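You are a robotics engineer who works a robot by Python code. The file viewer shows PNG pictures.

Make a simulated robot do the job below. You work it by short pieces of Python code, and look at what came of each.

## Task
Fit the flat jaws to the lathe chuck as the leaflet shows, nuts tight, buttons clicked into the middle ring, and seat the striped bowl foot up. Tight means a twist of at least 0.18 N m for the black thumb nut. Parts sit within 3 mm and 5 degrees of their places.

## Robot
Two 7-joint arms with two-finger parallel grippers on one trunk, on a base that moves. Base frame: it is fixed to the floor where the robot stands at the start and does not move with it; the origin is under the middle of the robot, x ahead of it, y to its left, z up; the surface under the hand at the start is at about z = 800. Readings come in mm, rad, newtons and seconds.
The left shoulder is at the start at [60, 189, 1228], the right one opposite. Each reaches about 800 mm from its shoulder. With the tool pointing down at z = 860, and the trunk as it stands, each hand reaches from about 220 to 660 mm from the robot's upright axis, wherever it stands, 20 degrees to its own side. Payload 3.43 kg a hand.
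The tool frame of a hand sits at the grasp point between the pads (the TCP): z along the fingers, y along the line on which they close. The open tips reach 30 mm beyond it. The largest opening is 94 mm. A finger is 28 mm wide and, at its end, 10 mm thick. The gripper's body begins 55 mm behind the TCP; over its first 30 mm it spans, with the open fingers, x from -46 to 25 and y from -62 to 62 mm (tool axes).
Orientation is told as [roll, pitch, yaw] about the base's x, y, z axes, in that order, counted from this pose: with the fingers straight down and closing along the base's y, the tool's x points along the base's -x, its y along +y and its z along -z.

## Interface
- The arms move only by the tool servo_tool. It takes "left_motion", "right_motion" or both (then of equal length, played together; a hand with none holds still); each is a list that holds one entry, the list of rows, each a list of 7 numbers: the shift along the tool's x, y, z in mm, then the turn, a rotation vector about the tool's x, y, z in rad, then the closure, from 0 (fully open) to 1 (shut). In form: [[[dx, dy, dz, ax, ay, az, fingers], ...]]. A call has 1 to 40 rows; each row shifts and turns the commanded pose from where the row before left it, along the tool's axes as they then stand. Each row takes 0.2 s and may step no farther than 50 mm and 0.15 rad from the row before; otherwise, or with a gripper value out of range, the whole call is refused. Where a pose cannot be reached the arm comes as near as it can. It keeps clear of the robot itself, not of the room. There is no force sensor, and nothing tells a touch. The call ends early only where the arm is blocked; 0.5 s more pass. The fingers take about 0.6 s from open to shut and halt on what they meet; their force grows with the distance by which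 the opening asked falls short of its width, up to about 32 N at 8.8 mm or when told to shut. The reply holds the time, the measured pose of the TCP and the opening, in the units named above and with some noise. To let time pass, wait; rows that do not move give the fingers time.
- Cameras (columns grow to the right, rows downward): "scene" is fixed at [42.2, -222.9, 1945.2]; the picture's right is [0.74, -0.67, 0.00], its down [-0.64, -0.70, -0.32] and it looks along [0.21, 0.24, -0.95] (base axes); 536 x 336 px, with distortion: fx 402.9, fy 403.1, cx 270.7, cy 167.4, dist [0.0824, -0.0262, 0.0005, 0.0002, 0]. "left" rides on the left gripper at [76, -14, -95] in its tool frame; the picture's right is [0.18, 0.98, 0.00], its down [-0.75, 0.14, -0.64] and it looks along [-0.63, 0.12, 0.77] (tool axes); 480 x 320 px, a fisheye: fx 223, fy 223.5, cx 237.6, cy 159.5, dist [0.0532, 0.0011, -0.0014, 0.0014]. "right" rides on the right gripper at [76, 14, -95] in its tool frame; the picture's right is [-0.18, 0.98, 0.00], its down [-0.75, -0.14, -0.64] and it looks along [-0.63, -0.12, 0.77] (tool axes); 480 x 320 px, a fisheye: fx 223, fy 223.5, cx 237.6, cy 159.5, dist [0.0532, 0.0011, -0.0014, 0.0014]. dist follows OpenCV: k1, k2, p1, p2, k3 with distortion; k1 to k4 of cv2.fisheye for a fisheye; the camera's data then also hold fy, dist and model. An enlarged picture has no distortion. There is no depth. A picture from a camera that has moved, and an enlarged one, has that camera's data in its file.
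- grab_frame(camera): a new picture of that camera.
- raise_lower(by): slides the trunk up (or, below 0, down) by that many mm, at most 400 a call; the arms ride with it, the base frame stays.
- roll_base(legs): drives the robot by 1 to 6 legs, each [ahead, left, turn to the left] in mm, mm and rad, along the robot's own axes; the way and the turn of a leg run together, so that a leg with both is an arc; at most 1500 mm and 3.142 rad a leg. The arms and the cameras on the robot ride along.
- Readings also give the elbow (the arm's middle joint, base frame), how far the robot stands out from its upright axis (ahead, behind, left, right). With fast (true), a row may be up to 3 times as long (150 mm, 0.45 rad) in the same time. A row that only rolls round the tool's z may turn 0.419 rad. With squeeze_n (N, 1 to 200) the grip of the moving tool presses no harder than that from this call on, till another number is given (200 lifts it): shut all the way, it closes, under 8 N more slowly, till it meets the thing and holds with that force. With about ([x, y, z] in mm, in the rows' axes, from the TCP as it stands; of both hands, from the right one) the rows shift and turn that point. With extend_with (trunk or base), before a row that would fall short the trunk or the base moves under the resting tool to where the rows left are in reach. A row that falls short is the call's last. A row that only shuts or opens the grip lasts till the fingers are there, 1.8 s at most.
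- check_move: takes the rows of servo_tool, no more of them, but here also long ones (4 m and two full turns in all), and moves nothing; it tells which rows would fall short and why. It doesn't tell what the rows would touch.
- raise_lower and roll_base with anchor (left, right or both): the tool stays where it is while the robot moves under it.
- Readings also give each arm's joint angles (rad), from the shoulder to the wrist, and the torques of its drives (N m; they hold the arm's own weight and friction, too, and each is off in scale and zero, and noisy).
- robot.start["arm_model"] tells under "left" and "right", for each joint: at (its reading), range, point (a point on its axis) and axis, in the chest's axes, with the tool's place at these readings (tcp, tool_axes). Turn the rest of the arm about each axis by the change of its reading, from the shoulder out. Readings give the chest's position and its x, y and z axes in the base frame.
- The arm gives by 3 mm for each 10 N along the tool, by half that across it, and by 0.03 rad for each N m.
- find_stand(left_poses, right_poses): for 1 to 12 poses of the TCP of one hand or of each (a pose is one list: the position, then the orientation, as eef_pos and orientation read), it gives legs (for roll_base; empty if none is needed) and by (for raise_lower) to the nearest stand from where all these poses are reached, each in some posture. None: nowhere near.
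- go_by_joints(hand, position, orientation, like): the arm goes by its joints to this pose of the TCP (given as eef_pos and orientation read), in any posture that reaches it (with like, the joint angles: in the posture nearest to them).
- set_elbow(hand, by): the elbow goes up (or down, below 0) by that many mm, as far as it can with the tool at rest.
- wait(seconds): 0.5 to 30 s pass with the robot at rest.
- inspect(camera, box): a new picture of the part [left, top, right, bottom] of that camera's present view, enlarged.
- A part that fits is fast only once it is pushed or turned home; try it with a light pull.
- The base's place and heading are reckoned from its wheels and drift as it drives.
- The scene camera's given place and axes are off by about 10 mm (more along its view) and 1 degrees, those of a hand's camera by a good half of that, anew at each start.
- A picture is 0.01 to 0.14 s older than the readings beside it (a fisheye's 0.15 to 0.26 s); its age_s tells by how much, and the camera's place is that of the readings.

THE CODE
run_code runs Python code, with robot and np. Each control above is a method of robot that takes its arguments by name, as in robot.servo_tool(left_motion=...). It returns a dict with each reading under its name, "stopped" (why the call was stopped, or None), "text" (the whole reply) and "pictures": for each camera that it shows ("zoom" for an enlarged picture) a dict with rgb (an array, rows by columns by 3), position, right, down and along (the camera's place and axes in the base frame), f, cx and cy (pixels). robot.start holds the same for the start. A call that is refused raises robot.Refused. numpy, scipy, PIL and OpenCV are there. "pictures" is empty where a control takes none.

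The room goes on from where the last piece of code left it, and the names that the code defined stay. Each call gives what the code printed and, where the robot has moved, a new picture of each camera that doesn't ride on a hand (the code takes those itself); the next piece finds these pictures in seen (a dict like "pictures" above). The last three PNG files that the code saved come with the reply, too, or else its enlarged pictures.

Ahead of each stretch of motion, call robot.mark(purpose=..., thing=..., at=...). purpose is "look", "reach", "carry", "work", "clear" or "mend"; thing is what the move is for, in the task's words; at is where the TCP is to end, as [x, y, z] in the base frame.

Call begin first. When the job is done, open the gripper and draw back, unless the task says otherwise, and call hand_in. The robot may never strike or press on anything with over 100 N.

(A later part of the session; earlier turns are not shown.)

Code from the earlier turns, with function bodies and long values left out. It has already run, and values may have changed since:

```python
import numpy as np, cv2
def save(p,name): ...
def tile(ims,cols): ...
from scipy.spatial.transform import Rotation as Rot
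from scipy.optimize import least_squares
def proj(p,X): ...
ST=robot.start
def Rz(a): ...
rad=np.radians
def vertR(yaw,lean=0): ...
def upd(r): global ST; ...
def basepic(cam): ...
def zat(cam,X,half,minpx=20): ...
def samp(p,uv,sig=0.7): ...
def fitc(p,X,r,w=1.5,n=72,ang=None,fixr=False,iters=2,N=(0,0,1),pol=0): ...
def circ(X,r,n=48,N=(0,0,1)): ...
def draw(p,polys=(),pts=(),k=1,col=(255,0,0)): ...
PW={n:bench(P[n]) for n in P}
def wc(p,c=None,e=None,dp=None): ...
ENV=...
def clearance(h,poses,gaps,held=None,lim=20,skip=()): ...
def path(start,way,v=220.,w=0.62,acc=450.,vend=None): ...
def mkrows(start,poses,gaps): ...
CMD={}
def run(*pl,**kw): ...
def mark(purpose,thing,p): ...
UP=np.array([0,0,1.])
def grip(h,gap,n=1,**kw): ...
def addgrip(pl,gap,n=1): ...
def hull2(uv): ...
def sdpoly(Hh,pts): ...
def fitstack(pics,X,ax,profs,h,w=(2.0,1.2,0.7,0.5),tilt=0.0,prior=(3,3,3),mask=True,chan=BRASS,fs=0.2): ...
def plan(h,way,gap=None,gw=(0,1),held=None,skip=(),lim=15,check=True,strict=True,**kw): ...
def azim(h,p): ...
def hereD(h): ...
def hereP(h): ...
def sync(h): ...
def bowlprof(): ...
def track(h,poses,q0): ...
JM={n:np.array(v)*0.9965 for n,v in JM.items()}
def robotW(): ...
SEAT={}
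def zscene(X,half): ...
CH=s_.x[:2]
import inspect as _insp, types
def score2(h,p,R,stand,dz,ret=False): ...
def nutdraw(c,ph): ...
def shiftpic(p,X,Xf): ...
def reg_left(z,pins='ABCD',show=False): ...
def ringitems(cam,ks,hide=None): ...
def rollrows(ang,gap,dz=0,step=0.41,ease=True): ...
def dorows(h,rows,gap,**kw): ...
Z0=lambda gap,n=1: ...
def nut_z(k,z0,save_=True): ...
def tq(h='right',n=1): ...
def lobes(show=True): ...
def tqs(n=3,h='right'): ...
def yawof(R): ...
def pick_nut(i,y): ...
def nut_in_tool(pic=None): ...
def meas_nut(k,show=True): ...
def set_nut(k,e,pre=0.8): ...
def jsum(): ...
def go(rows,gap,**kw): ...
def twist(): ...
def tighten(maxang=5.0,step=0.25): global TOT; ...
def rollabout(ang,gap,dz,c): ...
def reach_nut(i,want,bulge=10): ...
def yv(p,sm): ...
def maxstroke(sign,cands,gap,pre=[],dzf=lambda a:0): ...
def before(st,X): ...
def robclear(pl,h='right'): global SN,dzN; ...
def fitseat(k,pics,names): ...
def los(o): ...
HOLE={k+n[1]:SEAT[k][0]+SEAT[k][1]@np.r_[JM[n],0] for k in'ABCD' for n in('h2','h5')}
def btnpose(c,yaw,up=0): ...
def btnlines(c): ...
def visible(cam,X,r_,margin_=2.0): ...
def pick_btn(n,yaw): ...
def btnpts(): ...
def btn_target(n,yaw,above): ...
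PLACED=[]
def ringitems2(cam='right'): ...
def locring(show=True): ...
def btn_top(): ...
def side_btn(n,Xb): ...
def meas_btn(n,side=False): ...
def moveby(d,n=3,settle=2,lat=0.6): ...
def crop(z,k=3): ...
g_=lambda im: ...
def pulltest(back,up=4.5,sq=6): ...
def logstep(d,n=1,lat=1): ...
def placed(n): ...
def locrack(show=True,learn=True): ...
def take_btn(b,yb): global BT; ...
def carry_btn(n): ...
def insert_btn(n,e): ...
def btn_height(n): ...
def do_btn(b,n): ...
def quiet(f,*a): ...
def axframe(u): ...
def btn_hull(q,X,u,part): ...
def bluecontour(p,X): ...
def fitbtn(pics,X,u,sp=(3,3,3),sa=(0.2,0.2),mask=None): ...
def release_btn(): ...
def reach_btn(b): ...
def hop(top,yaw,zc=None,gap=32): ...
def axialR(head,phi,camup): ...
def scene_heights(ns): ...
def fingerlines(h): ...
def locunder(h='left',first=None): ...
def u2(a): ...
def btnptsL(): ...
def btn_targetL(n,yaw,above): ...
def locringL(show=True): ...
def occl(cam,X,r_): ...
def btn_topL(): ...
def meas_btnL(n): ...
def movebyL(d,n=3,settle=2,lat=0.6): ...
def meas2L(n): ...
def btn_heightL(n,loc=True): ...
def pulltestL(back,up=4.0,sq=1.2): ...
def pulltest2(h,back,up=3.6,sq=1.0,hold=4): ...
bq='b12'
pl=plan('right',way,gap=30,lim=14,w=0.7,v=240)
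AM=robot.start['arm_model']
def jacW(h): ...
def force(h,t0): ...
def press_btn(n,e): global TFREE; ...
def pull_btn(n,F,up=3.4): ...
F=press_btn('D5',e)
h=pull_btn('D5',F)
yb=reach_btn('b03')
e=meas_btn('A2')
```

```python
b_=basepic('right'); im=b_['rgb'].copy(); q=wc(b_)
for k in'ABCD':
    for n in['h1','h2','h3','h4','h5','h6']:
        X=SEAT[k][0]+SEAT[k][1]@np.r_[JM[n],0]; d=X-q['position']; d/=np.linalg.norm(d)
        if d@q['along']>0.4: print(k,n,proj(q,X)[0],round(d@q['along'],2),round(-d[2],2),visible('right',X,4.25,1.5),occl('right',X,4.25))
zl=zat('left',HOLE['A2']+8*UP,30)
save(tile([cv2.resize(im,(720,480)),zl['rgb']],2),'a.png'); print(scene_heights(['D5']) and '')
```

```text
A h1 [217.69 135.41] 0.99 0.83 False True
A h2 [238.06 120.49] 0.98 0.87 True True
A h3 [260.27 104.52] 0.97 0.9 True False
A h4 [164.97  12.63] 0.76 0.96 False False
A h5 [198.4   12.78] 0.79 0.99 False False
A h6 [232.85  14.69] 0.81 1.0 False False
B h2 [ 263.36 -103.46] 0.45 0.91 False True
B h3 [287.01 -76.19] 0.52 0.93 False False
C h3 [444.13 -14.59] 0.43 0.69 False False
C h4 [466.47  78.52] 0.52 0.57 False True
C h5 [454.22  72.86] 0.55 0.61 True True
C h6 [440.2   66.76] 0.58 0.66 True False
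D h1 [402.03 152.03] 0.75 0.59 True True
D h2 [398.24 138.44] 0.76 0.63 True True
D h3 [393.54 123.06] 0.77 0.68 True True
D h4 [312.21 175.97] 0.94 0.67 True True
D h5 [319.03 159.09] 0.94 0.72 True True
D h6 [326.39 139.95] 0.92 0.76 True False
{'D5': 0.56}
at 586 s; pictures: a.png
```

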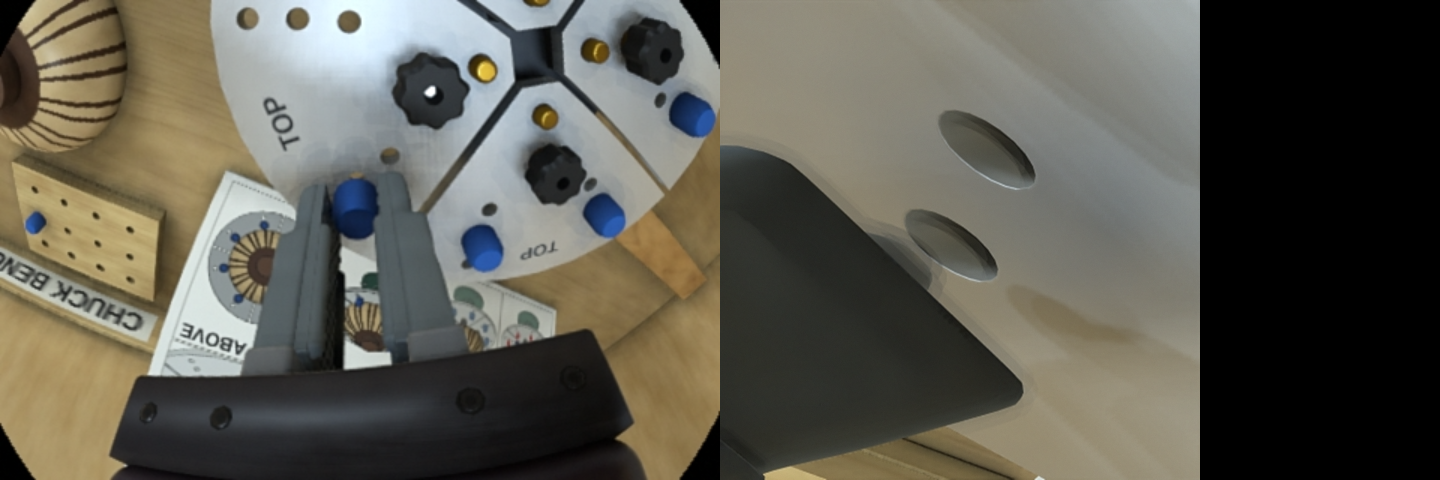

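```python
F=press_btn('A2',e); h=pull_btn('A2',F); print('RESULT',h)
```

```text
t 586.7 right at [ 308.31 -129.08  954.18] err [ 1.66 -0.02  0.19] [-0.   -0.13  0.05] gap 18.4 q [-0.3   0.79  0.54  1.64 -0.    0.17  0.  ] tq [  0.7  -12.96  -7.56  -1.95   0.01   0.03   0.08] cz 1303.4
torque change [-0.1   0.07 -0.05  0.12  0.06  0.04  0.04]
right loc n=2 [0.   0.01 0.02] [ 0.01 -0.05  0.05] maxres 0.0 r [4.31 4.31] true-cmd [ 1.6  -0.49 -0.02]
own: stem offset [ 0.98 -0.73] head above jaw 10.49 top in tool [ 0.59 -0.07 16.27] r 7.47 tilt [ 0.18 -0.03]
t 587.6 right at [ 308.14 -128.65  954.33] err [ 2.17 -0.1   0.35] [-0.   -0.14  0.04] gap 18.4 q [-0.3   0.79  0.54  1.64 -0.    0.17  0.  ] tq [  0.38 -12.97  -7.77  -2.13   0.03   0.02  -0.04] cz 1303.4
torque change [-0.32 -0.01 -0.21 -0.18  0.02 -0.01 -0.12]
right loc n=2 [0.01 0.01 0.02] [ 0.01 -0.06  0.07] maxres 0.0 r [4.3  4.31] true-cmd [ 2.02 -1.18  0.25]
own: stem offset [ 0.71 -0.91] head above jaw 10.75 top in tool [ 0.6  -0.07 16.27] r 7.48 tilt [ 0.19 -0.03]
t 588.5 right at [ 307.51 -127.26  953.4 ] err [ 2.04  0.66 -0.59] [ 0.05 -0.14  0.13] gap 18.4 q [-0.31  0.79  0.54  1.63 -0.    0.17  0.01] tq [  0.8  -12.92  -7.83  -2.08   0.04   0.03   0.04] cz 1303.4
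torque change [ 0.42  0.05 -0.06  0.05  0.01  0.01  0.08]
right loc n=2 [0.   0.   0.01] [ 0.   -0.03  0.03] maxres 0.0 r [4.31 4.3 ] true-cmd [ 2.23 -0.9  -0.65]
own: stem offset [0.4  0.05] head above jaw 9.86 top in tool [ 0.6  -0.07 16.26] r 7.48 tilt [0.17 0.03]
t 589.4 right at [ 308.2  -126.91  947.37] err [ 3.05  1.05 -1.75] [ 0.08 -0.08  0.1 ] gap 18.4 q [-0.31  0.81  0.55  1.62 -0.    0.17  0.  ] tq [  0.43 -13.51  -7.77  -2.4    0.06  -0.21   0.  ] cz 1303.4
torque change [-0.37 -0.59  0.06 -0.32  0.02 -0.24 -0.04]
t 590.5 right at [ 306.94 -126.22  942.89] err [1.79 1.74 2.37] [-0.05 -0.26  0.03] gap 18.4 q [-0.31  0.82  0.55  1.61 -0.01  0.17  0.01] tq [-0.52 -8.97 -4.66 -1.22  0.03 -0.35  0.01] cz 1303.8
torque change [-0.95  4.54  3.11  1.18 -0.03 -0.14  0.01]
right loc n=2 [0.01 0.   0.02] [ 0.01 -0.02  0.04] maxres 0.0 r [4.3 4.3] true-cmd [ 2.56 -0.77  3.06]
own: stem offset [0.55 0.07] head above jaw 0.11 top in tool [ 0.56 -0.12 16.27] r 7.46 tilt [ 0.28 -0.05]
pressing force [ -2.09   2.56 -11.36]
t 591.2 right at [ 306.96 -126.24  942.91] err [ 1.82  1.71 -0.81] [-0.05 -0.21  0.09] gap 18.4 q [-0.31  0.82  0.55  1.61 -0.    0.16  0.01] tq [  0.73 -10.72  -6.6   -2.34   0.11  -0.22  -0.06] cz 1303.9
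t 592.1 right at [ 307.21 -126.72  942.89] err [ 2.06  1.24 -0.83] [ 0.15 -0.08  0.06] gap 19.2 q [-0.3   0.82  0.55  1.61  0.01  0.16 -0.01] tq [  1.03 -12.42  -6.73  -1.65   0.06   0.12  -0.04] cz 1304.0
force at rest [-0.15 -1.4  -0.86]
t 593.4 right at [ 306.62 -128.31  946.28] err [ 1.46 -0.49 -0.84] [ 0.2  -0.03  0.06] gap 19.6 q [-0.31  0.81  0.55  1.62  0.01  0.16 -0.01] tq [  0.97 -13.4   -7.13  -1.35   0.04   0.26  -0.07] cz 1303.9
A2 head above jaw 0.74 / by size 0.51 inl 0.89
hand rose 3.4 pull force [-1.24 -2.04  3.24]
RESULT 0.6219488672519446
at 593 s; pictures: scene, a.png
```

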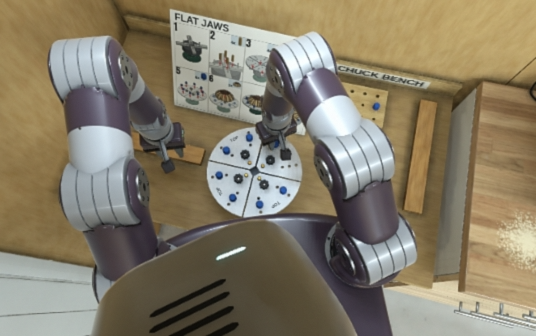

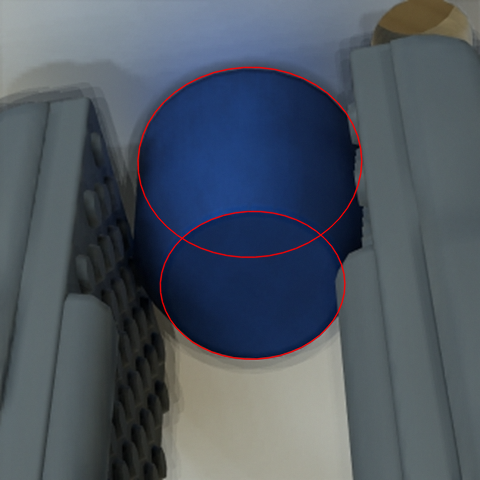

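```python
placed('A2')
yb=reach_btn('b13'); ims=scene_heights(['D5','A2']); locrack(); take_btn('b13',yb); carry_btn('A5'); e=meas_btn('A5')
```

```text
t 594.0 right at [ 306.32 -129.1   946.36] err [ 1.15 -1.28 -0.76] [0.17 0.06 0.04] gap 29.7 q [-0.3   0.81  0.55  1.62  0.01  0.17 -0.01] tq [  0.42 -12.59  -7.97  -2.45  -0.06   0.08   0.01] cz 1303.9
right 13 rows; clearance {('finger', 'btnA2'): (2.7, 0), ('finger', 'b13'): (6.3, 12)}
t 597.9 right at [ 535.21 -397.58  868.29] err [ 2.81  1.96 -3.15] [-0.07  0.12  0.32] gap 29.7 q [0.45 1.54 0.14 0.78 0.   0.69 0.  ] tq [  0.2  -17.07  -9.49  -4.18   0.02   0.07   0.04] cz 1308.4
{'D5': 0.62, 'A2': 0.7}
right loc n=8 [ 0.07 -2.1   0.54] [ 0.03  0.03 -0.13] maxres 5.8 r [4.58 4.58 4.59 4.58 4.58 7.51 4.59 4.59] true-cmd [ 1.65  0.21 -2.61]
t 599.6 right at [ 532.86 -397.17  854.83] err [0.37 2.34 0.4 ] [0.1  0.15 0.27] gap 18.3 q [ 0.45  1.59  0.13  0.74  0.    0.69 -0.  ] tq [  0.34 -17.1   -9.4   -4.2    0.03  -0.03   0.  ] cz 1308.3
right loc n=7 [-0.03 -0.77  1.44] [-0.04 -0.01 -0.07] maxres 0.7 r [4.59 4.59 4.59 4.59 4.58 4.59 4.59] true-cmd [-0.27  0.68  1.66]
top in tool [-0.76  0.07 18.66] [ 0.26  0.25 17.29] inl 0.89
right 13 rows; clearance {('held', 'jawA'): (4.2, 12)}
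t 603.4 right at [ 255.06 -181.09  959.42] err [ 0.55 -0.26  0.59] [0.05 0.09 0.15] gap 18.5 q [-0.27  0.54  0.87  1.72  0.17  0.02 -0.24] tq [  0.13 -10.48  -7.24  -0.65  -0.05   0.     0.03] cz 1306.0
right loc n=4 [ 0.08  0.04 -0.01] [0.03 0.11 0.31] maxres 0.5 r [4.27 4.32 4.3  4.28] true-cmd [ 1.62 -1.55  0.08]
own: stem offset [ 1.39 -1.48] head above jaw 13.58 top in tool [-0.25  0.17 18.11] r 7.49 tilt [-0.17  0.14]
at 603 s; pictures: scene, a.png
```

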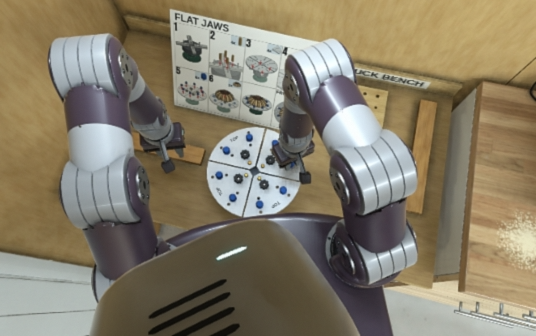

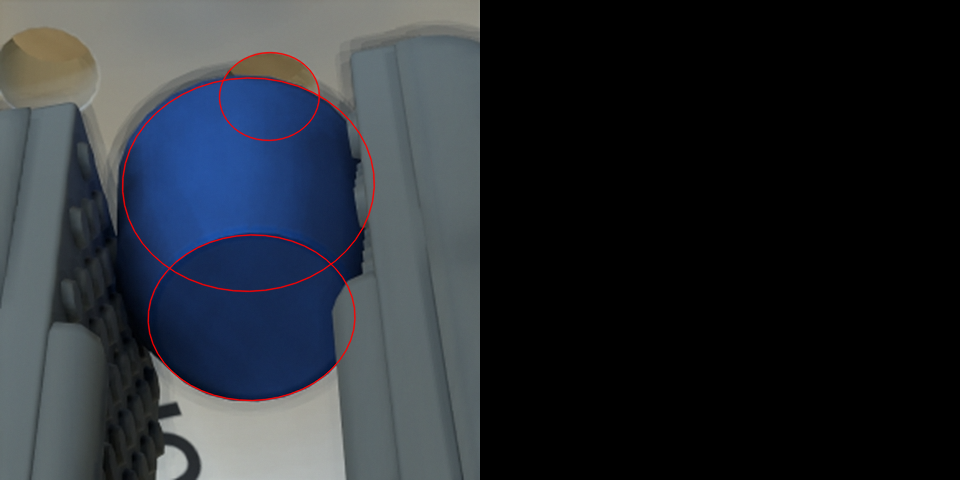

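```python
F=press_btn('A5',e); h=pull_btn('A5',F); print('RESULT',h)
```

```text
t 605.0 right at [ 254.53 -179.91  958.53] err [ 0.99 -0.11  1.69] [0.2  0.14 0.26] gap 18.5 q [-0.28  0.53  0.88  1.7   0.17  0.02 -0.24] tq [  0.55 -10.76  -6.91  -0.85   0.01  -0.06   0.02] cz 1306.0
torque change [ 0.42 -0.28  0.33 -0.2   0.06 -0.06 -0.01]
right loc n=3 [0.06 0.04 0.03] [0.02 0.04 0.21] maxres 0.3 r [4.32 4.3  4.27] true-cmd [ 1.54 -0.88  1.47]
own: stem offset [0.35 0.3 ] head above jaw 12.99 top in tool [-0.26  0.16 18.11] r 7.49 tilt [-0.17  0.23]
t 605.9 right at [ 254.24 -179.59  951.37] err [0.98 0.45 2.52] [0.18 0.15 0.3 ] gap 18.5 q [-0.28  0.53  0.93  1.66  0.19  0.03 -0.26] tq [  0.73 -10.59  -7.36  -1.27   0.    -0.14   0.03] cz 1306.0
torque change [ 0.18  0.17 -0.45 -0.42 -0.01 -0.08  0.01]
t 607.0 right at [ 253.92 -178.76  946.21] err [0.66 1.28 5.96] [0.2  0.18 0.23] gap 18.5 q [-0.27  0.54  0.95  1.62  0.2   0.03 -0.27] tq [ 0.74 -7.71 -5.36 -1.4   0.02 -0.26 -0.01] cz 1305.3
torque change [ 0.01  2.88  2.   -0.13  0.02 -0.12 -0.04]
right loc n=3 [ 0.04  0.02 -0.02] [0.05 0.05 0.18] maxres 0.1 r [4.33 4.29 4.27] true-cmd [ 1.94 -0.56  4.96]
own: stem offset [0.7  0.36] head above jaw -0.11 top in tool [-0.42 -0.03 18.11] r 7.47 tilt [-0.19  0.27]
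pressing force [  2.7    0.24 -13.63]
t 607.6 right at [ 253.89 -178.75  946.22] err [0.64 1.29 2.77] [0.2  0.08 0.23] gap 18.5 q [-0.28  0.54  0.94  1.63  0.19  0.02 -0.26] tq [ -0.07 -10.55  -5.97  -0.42  -0.05   0.35   0.02] cz 1305.3
t 608.5 right at [ 253.9  -179.51  945.81] err [0.64 0.53 2.36] [ 0.32 -0.26  0.02] gap 19.3 q [-0.28  0.55  0.94  1.65  0.19  0.01 -0.25] tq [-0.19 -8.9  -5.7  -0.07  0.11  0.5   0.05] cz 1305.5
force at rest [-1.86  0.95 -4.69]
t 609.8 right at [ 253.69 -178.72  947.1 ] err [0.25 1.41 0.25] [ 0.21 -0.05  0.  ] gap 19.7 q [-0.28  0.55  0.92  1.66  0.19  0.01 -0.25] tq [  0.09 -11.5   -6.85  -1.63   0.11   0.1   -0.03] cz 1305.5
A5 head above jaw 0.83 / by size 0.06 inl 0.88
hand rose 1.3 pull force [0.22 1.26 0.2 ]
RESULT 0.4416640494717399
at 610 s; pictures: scene, a.png
```

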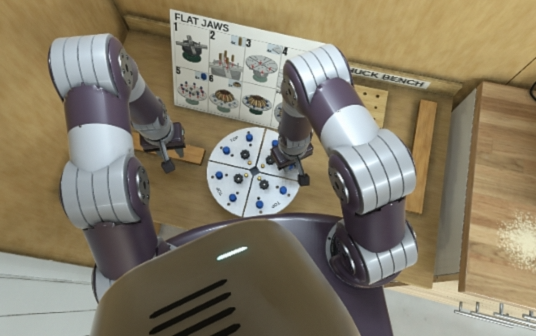

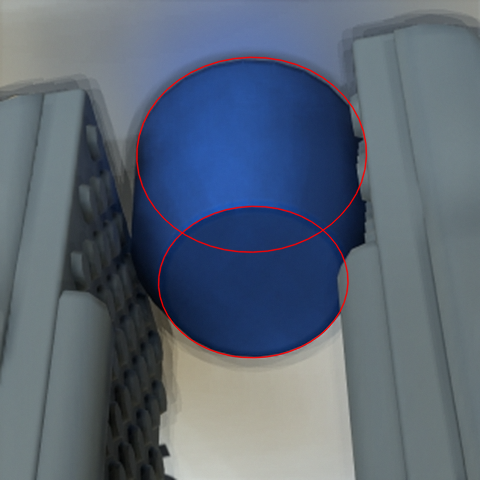

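```python
h=pull_btn('A5',force('right',TFREE),up=2.4); print('RESULT',h)
```

```text
t 611.1 right at [ 252.36 -180.02  950.22] err [-1.06  0.24  0.97] [ 0.21 -0.18  0.04] gap 19.7 q [-0.28  0.53  0.93  1.67  0.19  0.01 -0.25] tq [  0.6  -10.31  -7.08  -0.78  -0.03   0.23   0.01] cz 1305.5
A5 head above jaw 0.86 / by size 0.32 inl 0.90
hand rose 3.1 pull force [ 0.77 -0.57 -1.23]
RESULT 0.587662499888097
at 611 s; pictures: scene, a.png
```

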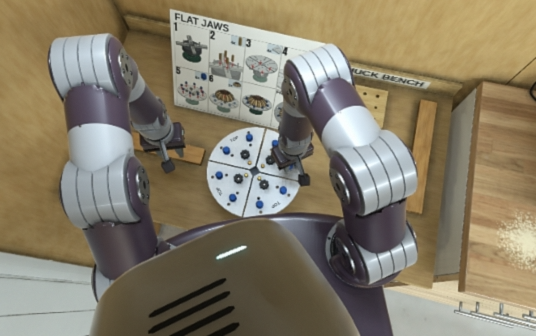

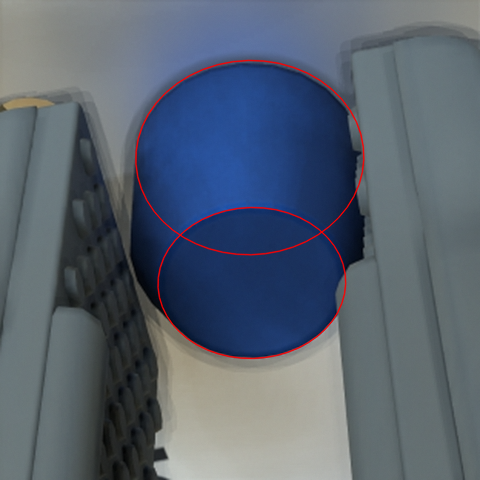

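```python
placed('A5')
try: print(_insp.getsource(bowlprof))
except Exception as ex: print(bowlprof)
print({k:v for k,v in PW.items() if 'bowl' in k}, [k for k in ENV])
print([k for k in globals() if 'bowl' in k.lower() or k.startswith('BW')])
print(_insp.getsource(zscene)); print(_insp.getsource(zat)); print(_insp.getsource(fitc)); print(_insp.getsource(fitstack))
c=PW['bowltop']
z1=zscene(c-30*UP,110); z2=zat('right',c-30*UP,105); z3=zat('left',c-30*UP,120)
save(tile([z1['rgb'],z2['rgb'],z3['rgb'],basepic('right')['rgb']],2),'a.png')
```

```text
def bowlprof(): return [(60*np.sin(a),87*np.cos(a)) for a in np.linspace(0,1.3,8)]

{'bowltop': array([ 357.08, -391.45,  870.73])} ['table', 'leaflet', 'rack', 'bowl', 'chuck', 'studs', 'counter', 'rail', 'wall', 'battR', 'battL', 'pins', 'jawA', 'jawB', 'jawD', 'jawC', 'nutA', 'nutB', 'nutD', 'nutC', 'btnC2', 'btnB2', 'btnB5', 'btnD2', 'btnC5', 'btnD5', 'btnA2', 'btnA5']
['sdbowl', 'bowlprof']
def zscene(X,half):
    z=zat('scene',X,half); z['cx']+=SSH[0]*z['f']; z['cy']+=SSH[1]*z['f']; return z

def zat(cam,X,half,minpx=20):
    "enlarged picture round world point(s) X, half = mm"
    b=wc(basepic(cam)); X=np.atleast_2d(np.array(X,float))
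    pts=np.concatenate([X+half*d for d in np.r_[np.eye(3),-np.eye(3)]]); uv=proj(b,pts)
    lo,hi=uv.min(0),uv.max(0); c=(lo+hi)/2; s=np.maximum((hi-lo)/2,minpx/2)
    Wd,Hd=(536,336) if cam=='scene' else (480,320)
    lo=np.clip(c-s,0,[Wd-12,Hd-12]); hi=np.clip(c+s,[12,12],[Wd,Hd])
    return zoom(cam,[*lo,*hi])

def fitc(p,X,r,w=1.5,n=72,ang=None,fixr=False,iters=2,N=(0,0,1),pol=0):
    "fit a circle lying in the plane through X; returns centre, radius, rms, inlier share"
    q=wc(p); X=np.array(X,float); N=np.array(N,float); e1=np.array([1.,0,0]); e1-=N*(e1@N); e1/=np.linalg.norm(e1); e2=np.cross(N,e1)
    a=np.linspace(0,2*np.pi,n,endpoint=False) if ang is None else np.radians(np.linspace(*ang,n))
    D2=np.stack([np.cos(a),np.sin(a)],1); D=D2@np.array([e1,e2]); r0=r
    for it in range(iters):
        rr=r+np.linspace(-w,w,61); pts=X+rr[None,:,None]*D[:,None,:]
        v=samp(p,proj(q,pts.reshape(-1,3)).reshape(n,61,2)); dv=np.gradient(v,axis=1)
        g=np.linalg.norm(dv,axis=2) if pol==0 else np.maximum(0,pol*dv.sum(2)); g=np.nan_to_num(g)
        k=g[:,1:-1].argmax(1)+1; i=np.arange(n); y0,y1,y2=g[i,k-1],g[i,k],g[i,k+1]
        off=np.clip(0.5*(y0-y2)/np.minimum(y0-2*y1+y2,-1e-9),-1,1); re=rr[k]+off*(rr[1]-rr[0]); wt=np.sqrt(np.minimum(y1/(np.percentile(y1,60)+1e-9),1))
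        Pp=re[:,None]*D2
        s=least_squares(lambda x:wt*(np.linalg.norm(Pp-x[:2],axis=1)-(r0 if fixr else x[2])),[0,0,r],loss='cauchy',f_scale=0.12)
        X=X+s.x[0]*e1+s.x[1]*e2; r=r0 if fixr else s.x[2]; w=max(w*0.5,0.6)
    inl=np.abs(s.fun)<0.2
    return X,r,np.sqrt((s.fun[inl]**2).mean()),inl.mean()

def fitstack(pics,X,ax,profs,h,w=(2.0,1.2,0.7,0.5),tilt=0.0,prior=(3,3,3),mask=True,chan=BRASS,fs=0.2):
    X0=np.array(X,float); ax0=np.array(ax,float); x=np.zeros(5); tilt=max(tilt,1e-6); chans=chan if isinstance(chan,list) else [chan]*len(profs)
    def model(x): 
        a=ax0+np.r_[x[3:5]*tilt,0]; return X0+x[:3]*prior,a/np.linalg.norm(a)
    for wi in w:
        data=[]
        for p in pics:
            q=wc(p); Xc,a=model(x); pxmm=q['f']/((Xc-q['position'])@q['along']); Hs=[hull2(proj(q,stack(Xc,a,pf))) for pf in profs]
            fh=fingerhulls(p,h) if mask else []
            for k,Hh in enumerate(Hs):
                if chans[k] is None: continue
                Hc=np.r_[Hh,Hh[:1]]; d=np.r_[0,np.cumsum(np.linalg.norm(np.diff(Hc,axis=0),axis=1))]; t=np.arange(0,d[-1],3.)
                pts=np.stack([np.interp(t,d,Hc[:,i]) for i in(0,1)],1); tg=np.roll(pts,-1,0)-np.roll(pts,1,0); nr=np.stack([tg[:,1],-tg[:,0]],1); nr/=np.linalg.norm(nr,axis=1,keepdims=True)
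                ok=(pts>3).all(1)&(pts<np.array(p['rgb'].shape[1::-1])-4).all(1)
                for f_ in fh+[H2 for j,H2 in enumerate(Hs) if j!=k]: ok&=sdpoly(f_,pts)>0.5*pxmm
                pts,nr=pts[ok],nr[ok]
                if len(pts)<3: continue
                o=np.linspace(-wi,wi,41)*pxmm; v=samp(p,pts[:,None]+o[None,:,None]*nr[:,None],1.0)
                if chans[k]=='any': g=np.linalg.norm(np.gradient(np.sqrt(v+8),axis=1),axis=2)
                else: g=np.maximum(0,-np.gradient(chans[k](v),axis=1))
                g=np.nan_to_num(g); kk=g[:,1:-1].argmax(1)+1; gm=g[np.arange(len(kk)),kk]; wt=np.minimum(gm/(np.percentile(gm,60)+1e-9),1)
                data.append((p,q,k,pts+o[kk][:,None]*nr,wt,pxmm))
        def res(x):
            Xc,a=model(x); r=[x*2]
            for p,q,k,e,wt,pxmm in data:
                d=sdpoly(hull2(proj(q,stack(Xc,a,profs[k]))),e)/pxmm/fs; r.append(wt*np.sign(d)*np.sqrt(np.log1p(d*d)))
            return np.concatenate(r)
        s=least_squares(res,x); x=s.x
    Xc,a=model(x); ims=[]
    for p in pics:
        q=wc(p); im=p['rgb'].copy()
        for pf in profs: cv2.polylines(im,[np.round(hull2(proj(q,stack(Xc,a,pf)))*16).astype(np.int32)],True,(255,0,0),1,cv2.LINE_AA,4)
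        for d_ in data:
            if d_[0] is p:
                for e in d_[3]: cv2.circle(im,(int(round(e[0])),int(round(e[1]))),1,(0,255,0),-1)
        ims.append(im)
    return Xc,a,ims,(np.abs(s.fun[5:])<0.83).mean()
at 611 s; pictures: a.png
```

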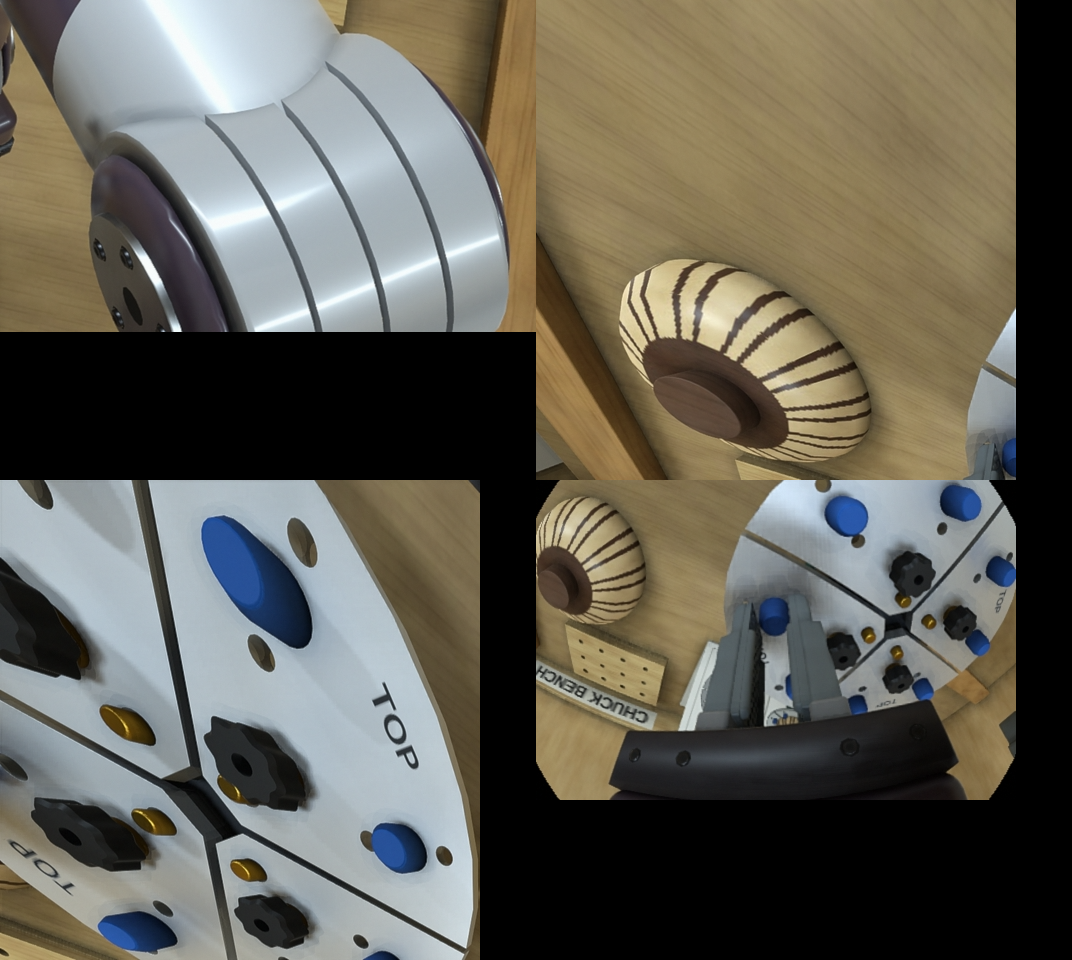

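```python
locring()
z2=zat('right',c-8*UP,36); z4=zat('right',c-40*UP,70)
Xf,rr,rms,inl=fitc(z2,c,23.5,3,iters=3); print(Xf,rr,rms,inl)
ims=[z2['rgb'],draw(z2,[circ(Xf,rr),circ(Xf-12*UP,rr)]),draw(z4,[circ(np.r_[Xf[:2],800],84),circ(Xf,rr)])]
save(tile(ims,2),'a.png')
for X in(np.r_[c[:2],891],np.r_[c[:2],1030],np.r_[CH,1001],np.r_[CH,1032]):
    az=np.degrees(azim('right',X))
    print(X,round(az),[(dy,round(score2('right',X,vertR(rad(az+dy)),(robotW()[0][0],robotW()[0][1],np.degrees(robotW()[1])),ST['chest position'][2]-1228),2),robclear(dict(poses=[(X,vertR(rad(az+dy)))]))[0]) for dy in(-30,0,30,60)])
```

```text
right loc n=4 [ 0.06  0.03 -0.01] [0.02 0.12 0.18] maxres 0.4 r [4.27 4.32 4.3  4.27] true-cmd [ 0.38 -1.39  0.7 ]
[ 358.5  -392.11  870.73] 23.700194225952778 0.10949869095468638 0.7638888888888888
[ 357.08 -391.45  891.  ] -7 [(-30, np.float64(0.64), 170), (0, np.float64(0.64), 146), (30, np.float64(0.64), 143), (60, np.float64(0.64), 172)]
[ 357.08 -391.45 1030.  ] -7 [(-30, np.float64(-0.28), 147), (0, np.float64(-0.28), 118), (30, np.float64(-0.28), 114), (60, np.float64(-0.28), 149)]
[ 219.44  -91.66 1001.  ] 53 [(-30, np.float64(-0.28), 76), (0, np.float64(-0.28), 77), (30, np.float64(-0.28), 105), (60, np.float64(-0.28), 137)]
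[ 219.44  -91.66 1032.  ] 53 [(-30, np.float64(-0.28), 76), (0, np.float64(-0.28), 77), (30, np.float64(-0.28), 105), (60, np.float64(-0.28), 137)]
at 611 s; pictures: a.png
```

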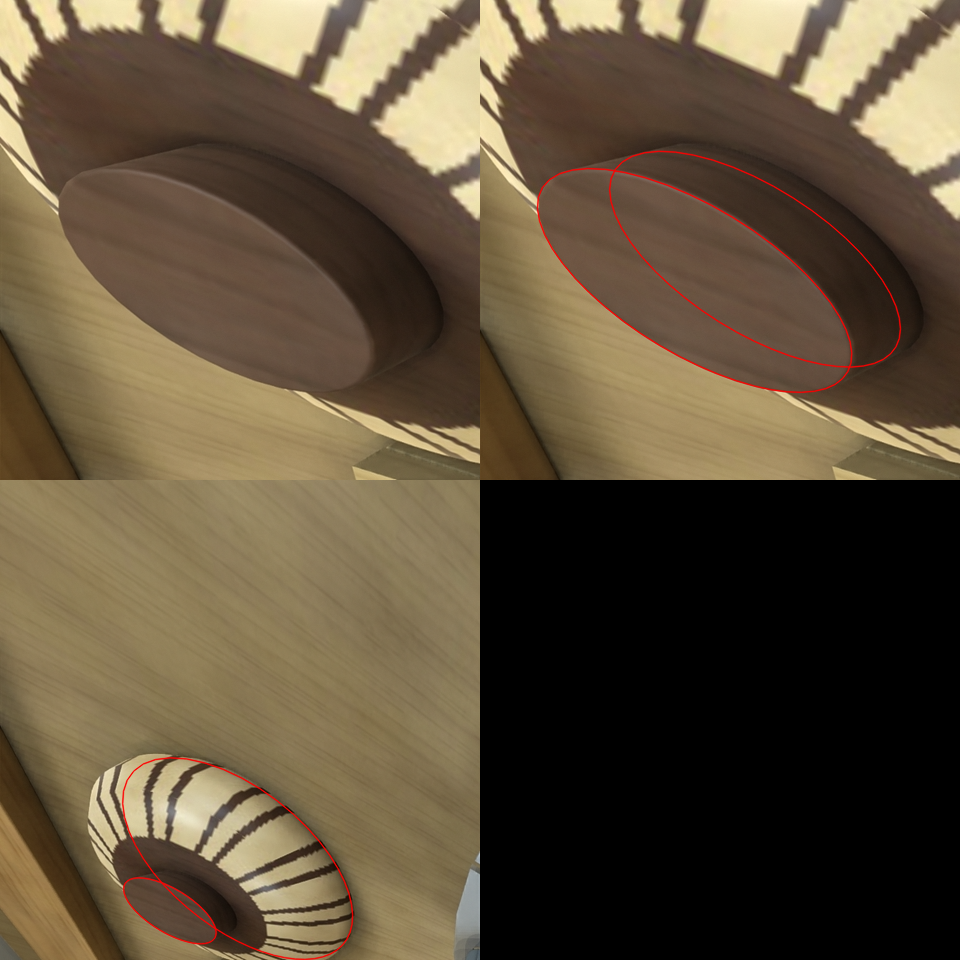

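```python
cB=np.array([358.0,-391.8,870.7]); p0,R0_=CMD['right']; y0=yawof(R0_)
def route(yg,yp,zc=1034):
    Tg=(np.r_[cB[:2],889.],vertR(rad(yg))); Tpre=(Tg[0]+22*UP,Tg[1]); Tpl=(np.r_[CH,999.5],vertR(rad(yp)))
    w1=[(p0+16*UP,R0_,8,110),(p0+[8,-14,30],R0_,16,170),(np.array([335,-340,968.]),vertR(rad(0.15*y0+0.85*yg)),40),(Tpre[0]+14*UP,Tg[1],10),(*Tpre,0,100)]
    w2=[(Tg[0]+25*UP,Tg[1],15,90),(np.array([345,-365,zc-6.]),vertR(rad(yg+0.08*(yp-yg))),60,200),(np.array([300,-280,zc]),vertR(rad(yg+0.4*(yp-yg))),40),(np.r_[CH,zc],Tpl[1],0,120)]
    P1,_=path((p0,R0_),w1,v=240,w=0.7); P2,_=path(Tg,w2,v=200,w=0.6); return P1,[Tg],P2,[Tpl]
for yg,yp in[(-7,53),(5,45)]:
    P=route(yg,yp); poses=[x for s in P for x in s]; rows=mkrows((p0,R0_),poses,60); print(len(rows),robot.check_move(right_motion=[rows[:40]])['text']); print(robclear(dict(poses=poses)))
    Q=track('right',poses,ST['right_joint angles']); print(np.round(Q[::2],2))
```

```text
30 every row is in reach
[76, 76, 80, 86, 92, 97, 105, 118, 131, 136, 147, 142, 133, 121, 112, 106, 98, 92, 88, 87, 83, 81, 79, 77, 77, 76, 76, 77, 77, 77]
[[-0.28  0.51  0.92  1.68 -0.01  0.03 -0.06]
 [-0.11  0.41  0.95  1.71  0.    0.07 -0.1 ]
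 [ 0.12  0.47  0.9   1.7   0.01  0.07 -0.05]
 [ 0.34  0.5   0.95  1.55  0.01  0.14  0.  ]
 [ 0.49  0.72  0.87  1.42  0.01  0.14 -0.01]
 [ 0.49  0.84  0.84  1.36  0.01  0.1  -0.02]
 [ 0.48  0.79  0.77  1.48  0.01  0.1  -0.02]
 [ 0.45  0.55  0.8   1.62  0.01  0.17 -0.02]
 [ 0.31  0.35  0.77  1.8   0.    0.21 -0.04]
 [ 0.12  0.29  0.81  1.87  0.    0.17 -0.05]
 [-0.04  0.26  0.85  1.86  0.    0.17 -0.03]
 [-0.19  0.28  0.82  1.87 -0.    0.17 -0.01]
 [-0.34  0.35  0.73  1.89 -0.    0.17  0.01]
 [-0.48  0.32  0.8   1.77 -0.    0.24  0.01]
 [-0.57  0.35  0.79  1.72 -0.    0.28  0.  ]]
28 every row is in reach
[76, 76, 81, 88, 95, 103, 118, 130, 134, 146, 141, 131, 119, 111, 104, 95, 90, 87, 84, 82, 80, 78, 77, 76, 75, 74, 74, 74]
[[-0.28  0.51  0.92  1.68 -0.01  0.03 -0.06]
 [-0.09  0.42  0.95  1.7   0.    0.07 -0.14]
 [ 0.21  0.45  0.95  1.64  0.01  0.1  -0.16]
 [ 0.44  0.64  0.89  1.48  0.01  0.14 -0.21]
 [ 0.49  0.74  0.89  1.37  0.01  0.14 -0.22]
 [ 0.49  0.82  0.82  1.4   0.01  0.1  -0.23]
 [ 0.47  0.66  0.81  1.53  0.01  0.14 -0.22]
 [ 0.39  0.43  0.76  1.74  0.01  0.21 -0.2 ]
 [ 0.17  0.31  0.78  1.87  0.    0.17 -0.14]
 [-0.    0.26  0.85  1.86  0.    0.17 -0.07]
 [-0.17  0.27  0.83  1.87 -0.    0.17 -0.  ]
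 [-0.33  0.34  0.74  1.89 -0.    0.17  0.07]
 [-0.48  0.32  0.81  1.77 -0.    0.24  0.12]
 [-0.57  0.35  0.79  1.72 -0.    0.28  0.14]]
at 611 s; pictures: scene
```

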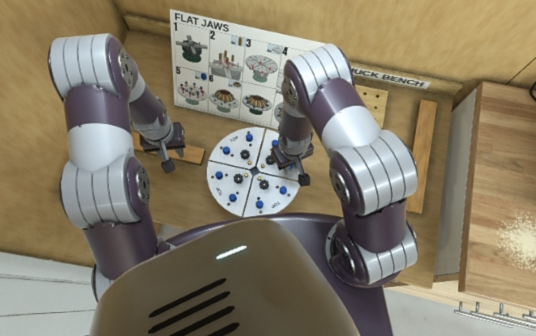

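```python
mark('clear','blue button',CMD['right'][0]+25*UP); grip('right',30,1,squeeze_n=200); assert ST['right_finger_gap']>28
yg,yp=-7,53; p0,R0_=CMD['right']; y0=yawof(R0_)
Tg=(np.r_[cB[:2],888.5],vertR(rad(yg))); Tpre=(Tg[0]+23*UP,Tg[1])
w1=[(p0+16*UP,R0_,8,110),(p0+[8,-14,30],R0_,16,170),(np.array([335,-340,968.]),vertR(rad(0.15*y0+0.85*yg)),40),(Tpre[0]+14*UP,Tg[1],10),(*Tpre,0,100)]
pl=plan('right',w1,gap=64,gw=(0.2,0.7),lim=14,w=0.7,v=240); assert min(robclear(pl))>8
gs=[round(94*(1-r[6]),1) for r in pl['rows']]; print(gs); assert min(gs)>29.5
cl_=clearance('right',pl['poses'][1:],np.array(gs[1:]),lim=14); print(cl_); assert all(v[0]>4.5 for v in cl_.values())
mark('reach','striped bowl',Tg[0]); addgrip(pl,64,3); run(pl)
ims=scene_heights(['C2','B5','B2','D2','C5','D5','A2','A5']); save(tile(ims,4),'b.png')
locrack(learn=False)
z2=zat('right',cB-6*UP,36); Xf,rr,rms,inl=fitc(z2,cB,23.6,3,iters=3); p,R=hereD('right'); print(Xf,rr,inl,R.T@(Xf-p))
save(tile([draw(z2,[circ(Xf,rr),circ(Xf-16*UP,rr)]),cv2.resize(basepic('right')['rgb'],(720,480))],2),'a.png')
```

```text
t 611.7 right at [ 252.49 -180.65  950.69] err [-0.93 -0.39  1.43] [ 0.18 -0.13  0.04] gap 29.6 q [-0.28  0.53  0.92  1.67  0.19  0.01 -0.25] tq [  0.6  -10.31  -7.24  -1.25  -0.01  -0.03   0.02] cz 1305.5
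right 10 rows; clearance {('finger', 'nutA'): (7.8, 0), ('finger', 'bowl'): (13.5, 9)}
[56.8, 64.0, 64.0, 64.0, 64.0, 64.0, 64.0, 64.0, 64.0, 64.0]
{('finger', 'bowl'): (13.5, 8)}
t 615.2 right at [ 359.79 -392.02  912.59] err [ 1.79 -0.22  1.09] [-0.01  0.18  0.36] gap 63.5 q [ 0.48  0.97  0.46  1.68  0.    0.04 -0.01] tq [  0.56 -13.5   -6.67  -1.36   0.    -0.06   0.03] cz 1310.5
{'C2': 0.36, 'B5': 0.14, 'B2': 0.38, 'D2': 0.6, 'C5': 0.48, 'D5': 0.61, 'A2': 0.7, 'A5': 0.69}
right loc n=5 [ 1.36 -0.75  1.42] [ 0.02 -0.05 -0.09] maxres 2.3 r [4.54 4.57 4.55 4.56 4.51] true-cmd [ 1.65 -1.53  2.02]
[ 357.23 -392.41  870.7 ] 24.16780372451056 0.9027777777777778 [ 2.41  0.66 42.83]
at 615 s; pictures: scene, a.png
```

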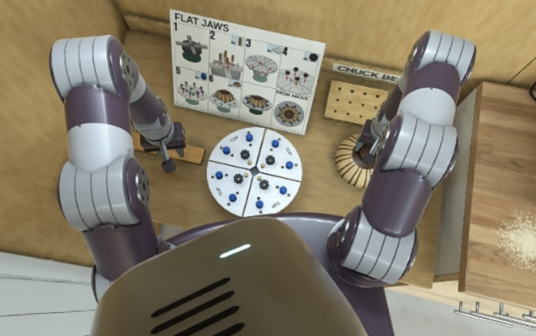

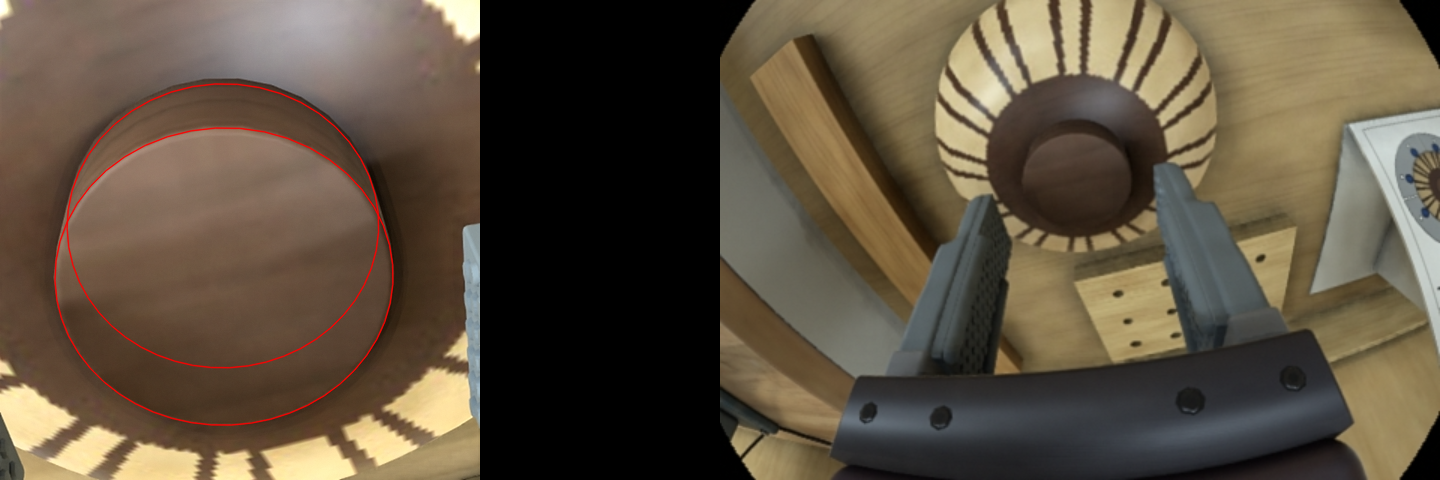

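```python
ax_=Xf[:2].copy()
for zb in(858,856,854,852,850):
    Xb2,rb,rms,inl=fitc(z2,np.r_[ax_,zb],24.8,2.0,ang=(95,265),iters=3); print(zb,Xb2[:2]-ax_,round(rb,2),round(inl,2))
z4=zat('right',np.r_[ax_,815],88)
for zb in(800,803,806):
    Xr,rb2,rms,inl=fitc(z4,np.r_[ax_,zb],84,4.0,ang=(100,260),iters=3); print(zb,Xr[:2]-ax_,round(rb2,2),round(inl,2))
zs=zscene(np.r_[ax_,830],95); zz=zat('right',np.r_[ax_,855],30)
im=zz['rgb'].astype(float); im=np.clip(255*(im/160)**0.7,0,255).astype(np.uint8)
save(tile([draw(z4,[circ(np.r_[ax_,800],84)]),draw(zs,[circ(np.r_[ax_,800],84),circ(Xf,24.2)]),im],2),'a.png')
```

```text
858 [-2.45  0.68] 23.5 0.92
856 [-1.47  0.39] 23.83 0.92
854 [-0.48  0.1 ] 24.17 0.92
852 [ 0.51 -0.2 ] 24.5 0.92
850 [ 1.49 -0.49] 24.83 0.92
800 [-2.66 -2.42] 84.52 0.53
803 [ 2.01 -0.76] 88.93 0.72
806 [ 0.86 -0.42] 87.54 0.71
at 615 s; pictures: a.png
```

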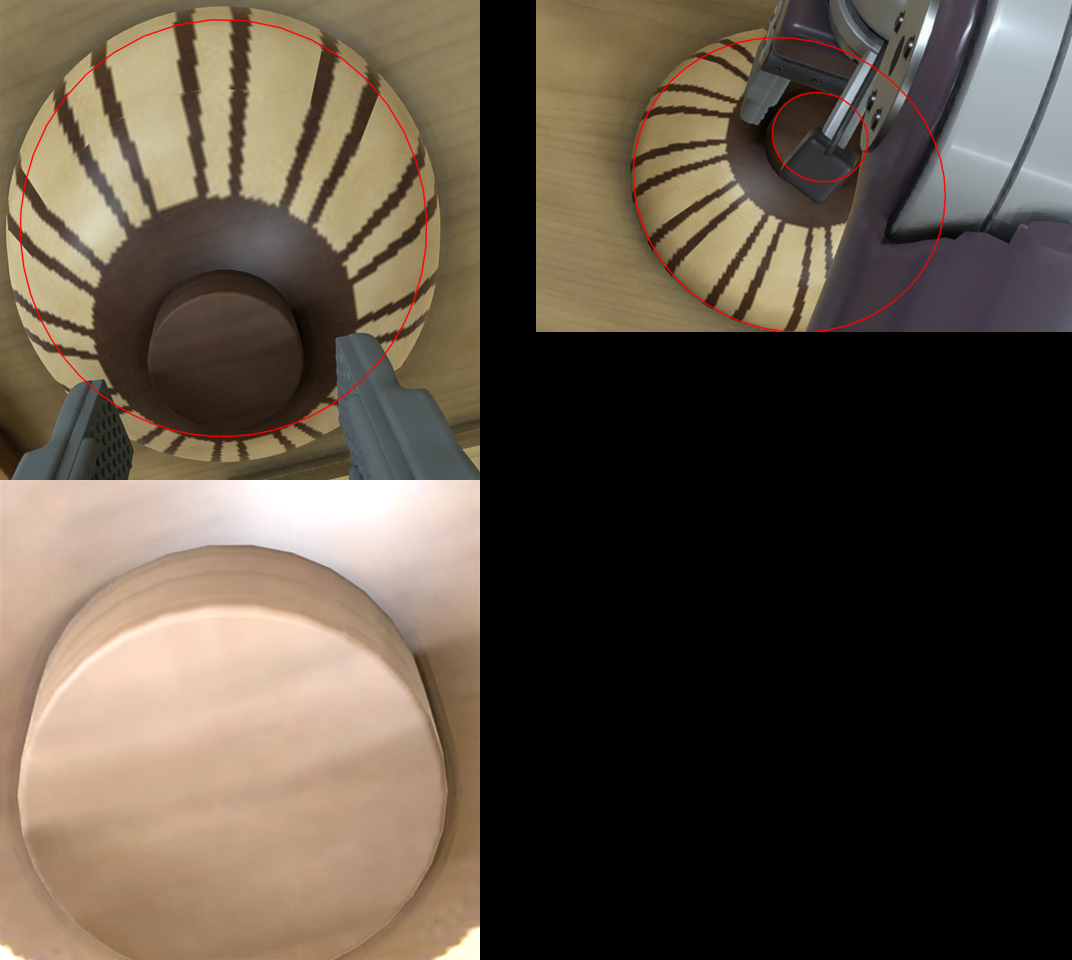

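```python
def bowlring(c,R,H,pw=2.0,n=14):
    a=np.linspace(0,1.25,n); return np.concatenate([circ(np.r_[c[:2],c[2]+H*np.sin(t)**(2/pw)],R*np.cos(t)**(2/pw),96) for t in a])
def outline(p,c,R,H,w,sel,pw=2.0):
    q=wc(p); Hh=hull2(proj(q,bowlring(c,R,H,pw))); Hc=np.r_[Hh,Hh[:1]]; d=np.r_[0,np.cumsum(np.linalg.norm(np.diff(Hc,axis=0),axis=1))]; t=np.arange(0,d[-1],4.)
    pts=np.stack([np.interp(t,d,Hc[:,i]) for i in(0,1)],1); tg=np.roll(pts,-1,0)-np.roll(pts,1,0); nr=np.stack([tg[:,1],-tg[:,0]],1); nr/=np.linalg.norm(nr,axis=1,keepdims=True)
    ok=sel(pts)&(pts>4).all(1)&(pts<np.array(p['rgb'].shape[1::-1])-5).all(1); pts,nr=pts[ok],nr[ok]; pxmm=q['f']/((c-q['position'])@q['along'])
    o=np.linspace(-w,w,61)*pxmm; v=samp(p,pts[:,None]+o[None,:,None]*nr[:,None],0.8); g=np.nan_to_num(np.linalg.norm(np.gradient(v,axis=1),axis=2)); k=g[:,1:-1].argmax(1)+1
    return pts+o[k][:,None]*nr,pxmm
c0=np.r_[ax_,800.]
zsA=zscene(np.r_[ax_+[-25,50],815],55)
views=[(z4,lambda P:(P[:,1]<370)|((P[:,0]>140)&(P[:,0]<320))),(zs,lambda P:(P[:,0]<265)&((P[:,0]<205)|(P[:,1]>200)))]
x=np.array([0,0,85,58,2.0,0,0])
for w in(5,3,2):
    data=[(p,)+outline(p,c0+np.r_[x[:2]+(x[5:7] if i else 0),0],x[2],x[3],w,s,x[4]) for i,(p,s) in enumerate(views)]
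    def res(x): return np.concatenate([[x[0]/0.5,x[1]/0.5,(x[4]-2)/0.3,x[5]/0.7,x[6]/0.7]]+[sdpoly(hull2(proj(wc(p),bowlring(c0+np.r_[x[:2]+(x[5:7] if i else 0),0],x[2],x[3],x[4]))),e)/pm/0.5 for i,(p,e,pm) in enumerate(data)])
    s=least_squares(res,x,loss='cauchy'); x=s.x; print(x,(np.abs(s.fun)<1).mean())
ims=[]
for i,(p,e,pm) in enumerate(data):
    im=p['rgb'].copy(); cv2.polylines(im,[np.round(hull2(proj(wc(p),bowlring(c0+np.r_[x[:2]+(x[5:7] if i else 0),0],x[2],x[3],x[4])))*16).astype(np.int32)],True,(255,0,0),1,cv2.LINE_AA,4)
    for u_ in e: cv2.circle(im,(int(round(u_[0])),int(round(u_[1]))),1,(0,255,0),-1)
    ims.append(im)
BWP=x[2:5].copy(); save(tile(ims,2),'a.png'); print({n:round(np.hypot(*(HOLE[n][:2]-CH)),2) for n in PLACED}, np.mean([HOLE[n] for n in PLACED],0),CH)
```

```text
[-0.1  -0.15 87.07 61.15  1.97  1.54 -1.74] 0.5406091370558376
[-0.17 -0.13 86.98 60.21  2.01  1.61 -1.56] 0.6159600997506235
[-0.12 -0.11 87.01 59.83  2.02  1.51 -1.5 ] 0.6775
{'C2': np.float64(95.46), 'B2': np.float64(95.39), 'B5': np.float64(95.88), 'D2': np.float64(96.03), 'C5': np.float64(95.92), 'D5': np.float64(95.81), 'A2': np.float64(95.29), 'A5': np.float64(95.58)} [219.23 -91.43 909.91] [219.44 -91.66]
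at 615 s; pictures: a.png
```

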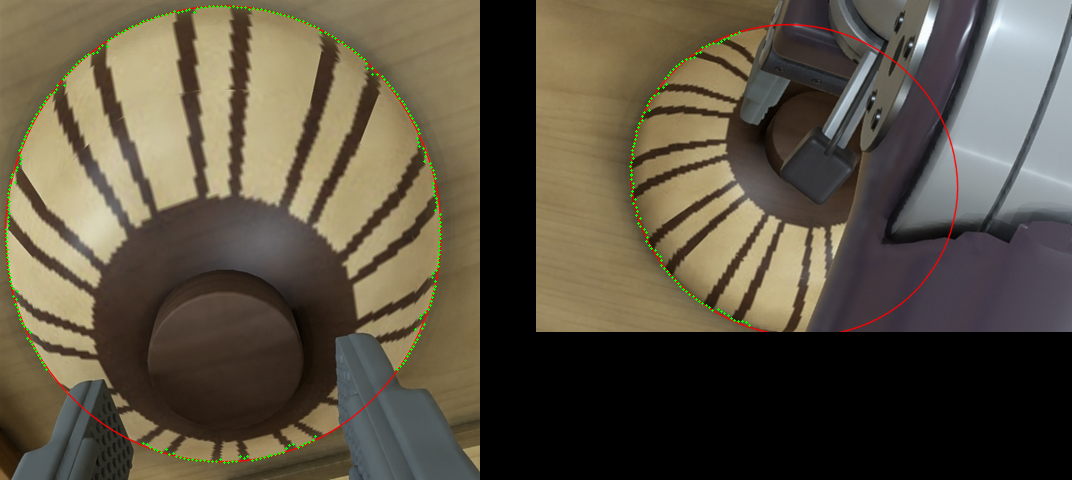

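```python
Tg=(np.r_[ax_,887.0],vertR(rad(yg))); sync('right')
pl=plan('right',[(Tg[0]+13*UP,Tg[1],6),(*Tg,0,60)],check=False); print(np.round(pl['rows'],2))
mark('reach','striped bowl',Tg[0]); addgrip(pl,64,2); run(pl)
TF0=np.array(ST['right_joint torques'])
locrack(learn=False); p,R=hereD('right'); z2=zat('right',np.r_[ax_,865],36); Xf,rr,rms,inl=fitc(z2,np.r_[ax_,870.7],24.2,2,iters=3); print(Xf,rr,inl,R.T@(Xf-p))
off_=R.T@(Xf-p); assert abs(off_[1])<2.0 and abs(off_[0])<3.5
grip('right',0,1,squeeze_n=200); r=upd(robot.wait(seconds=0.5))
locrack(learn=False); p,R=hereD('right'); z2=zat('right',np.r_[ax_,865],36); Xf,rr,rms,inl=fitc(z2,np.r_[ax_,870.7],24.2,2,iters=3); FT=R.T@(Xf-p); print(Xf,rr,inl,FT,np.degrees(R[:2,2]))
save(tile([draw(z2,[circ(Xf,rr),circ(Xf-17.7*UP,rr)]),cv2.resize(basepic('right')['rgb'],(720,480))],2),'a.png')
```

```text
[[ 1.39  0.34  7.48  0.    0.    0.    0.32]
 [ 1.12  0.27 12.01  0.    0.    0.    0.32]
 [ 0.    0.    7.03  0.    0.    0.    0.32]]
t 616.2 right at [ 356.39 -390.21  886.62] err [-0.84  2.2  -0.38] [0.06 0.1  0.28] gap 63.5 q [ 0.48  1.05  0.47  1.62  0.    0.   -0.01] tq [  0.38 -12.99  -6.61  -1.33   0.    -0.03   0.05] cz 1310.5
right loc n=2 [-0.3  -1.54  0.91] [-0.01 -0.01 -0.  ] maxres 0.4 r [4.57 4.52] true-cmd [-1.61  0.14  0.7 ]
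[ 357.32 -392.52  870.7 ] 24.1126887433532 0.8472222222222222 [-1.74 -0.05 17.  ]
t 617.2 right at [ 356.34 -390.26  886.66] err [-0.89  2.15 -0.34] [0.07 0.2  0.24] gap 46.5 q [ 0.48  1.05  0.47  1.62 -0.    0.01 -0.  ] tq [  0.41 -13.61  -6.55  -1.47   0.05  -0.16   0.  ] cz 1310.5
right loc n=3 [-0.8  -1.04 -0.04] [-0.02  0.01 -0.01] maxres 0.4 r [4.58 4.58 4.56] true-cmd [-1.76  0.79 -0.22]
[ 357.51 -392.08  870.7 ] 24.105136585434224 0.7777777777777778 [-2.13 -0.22 16.07] [-0.2   0.06]
at 618 s; pictures: scene, a.png
```

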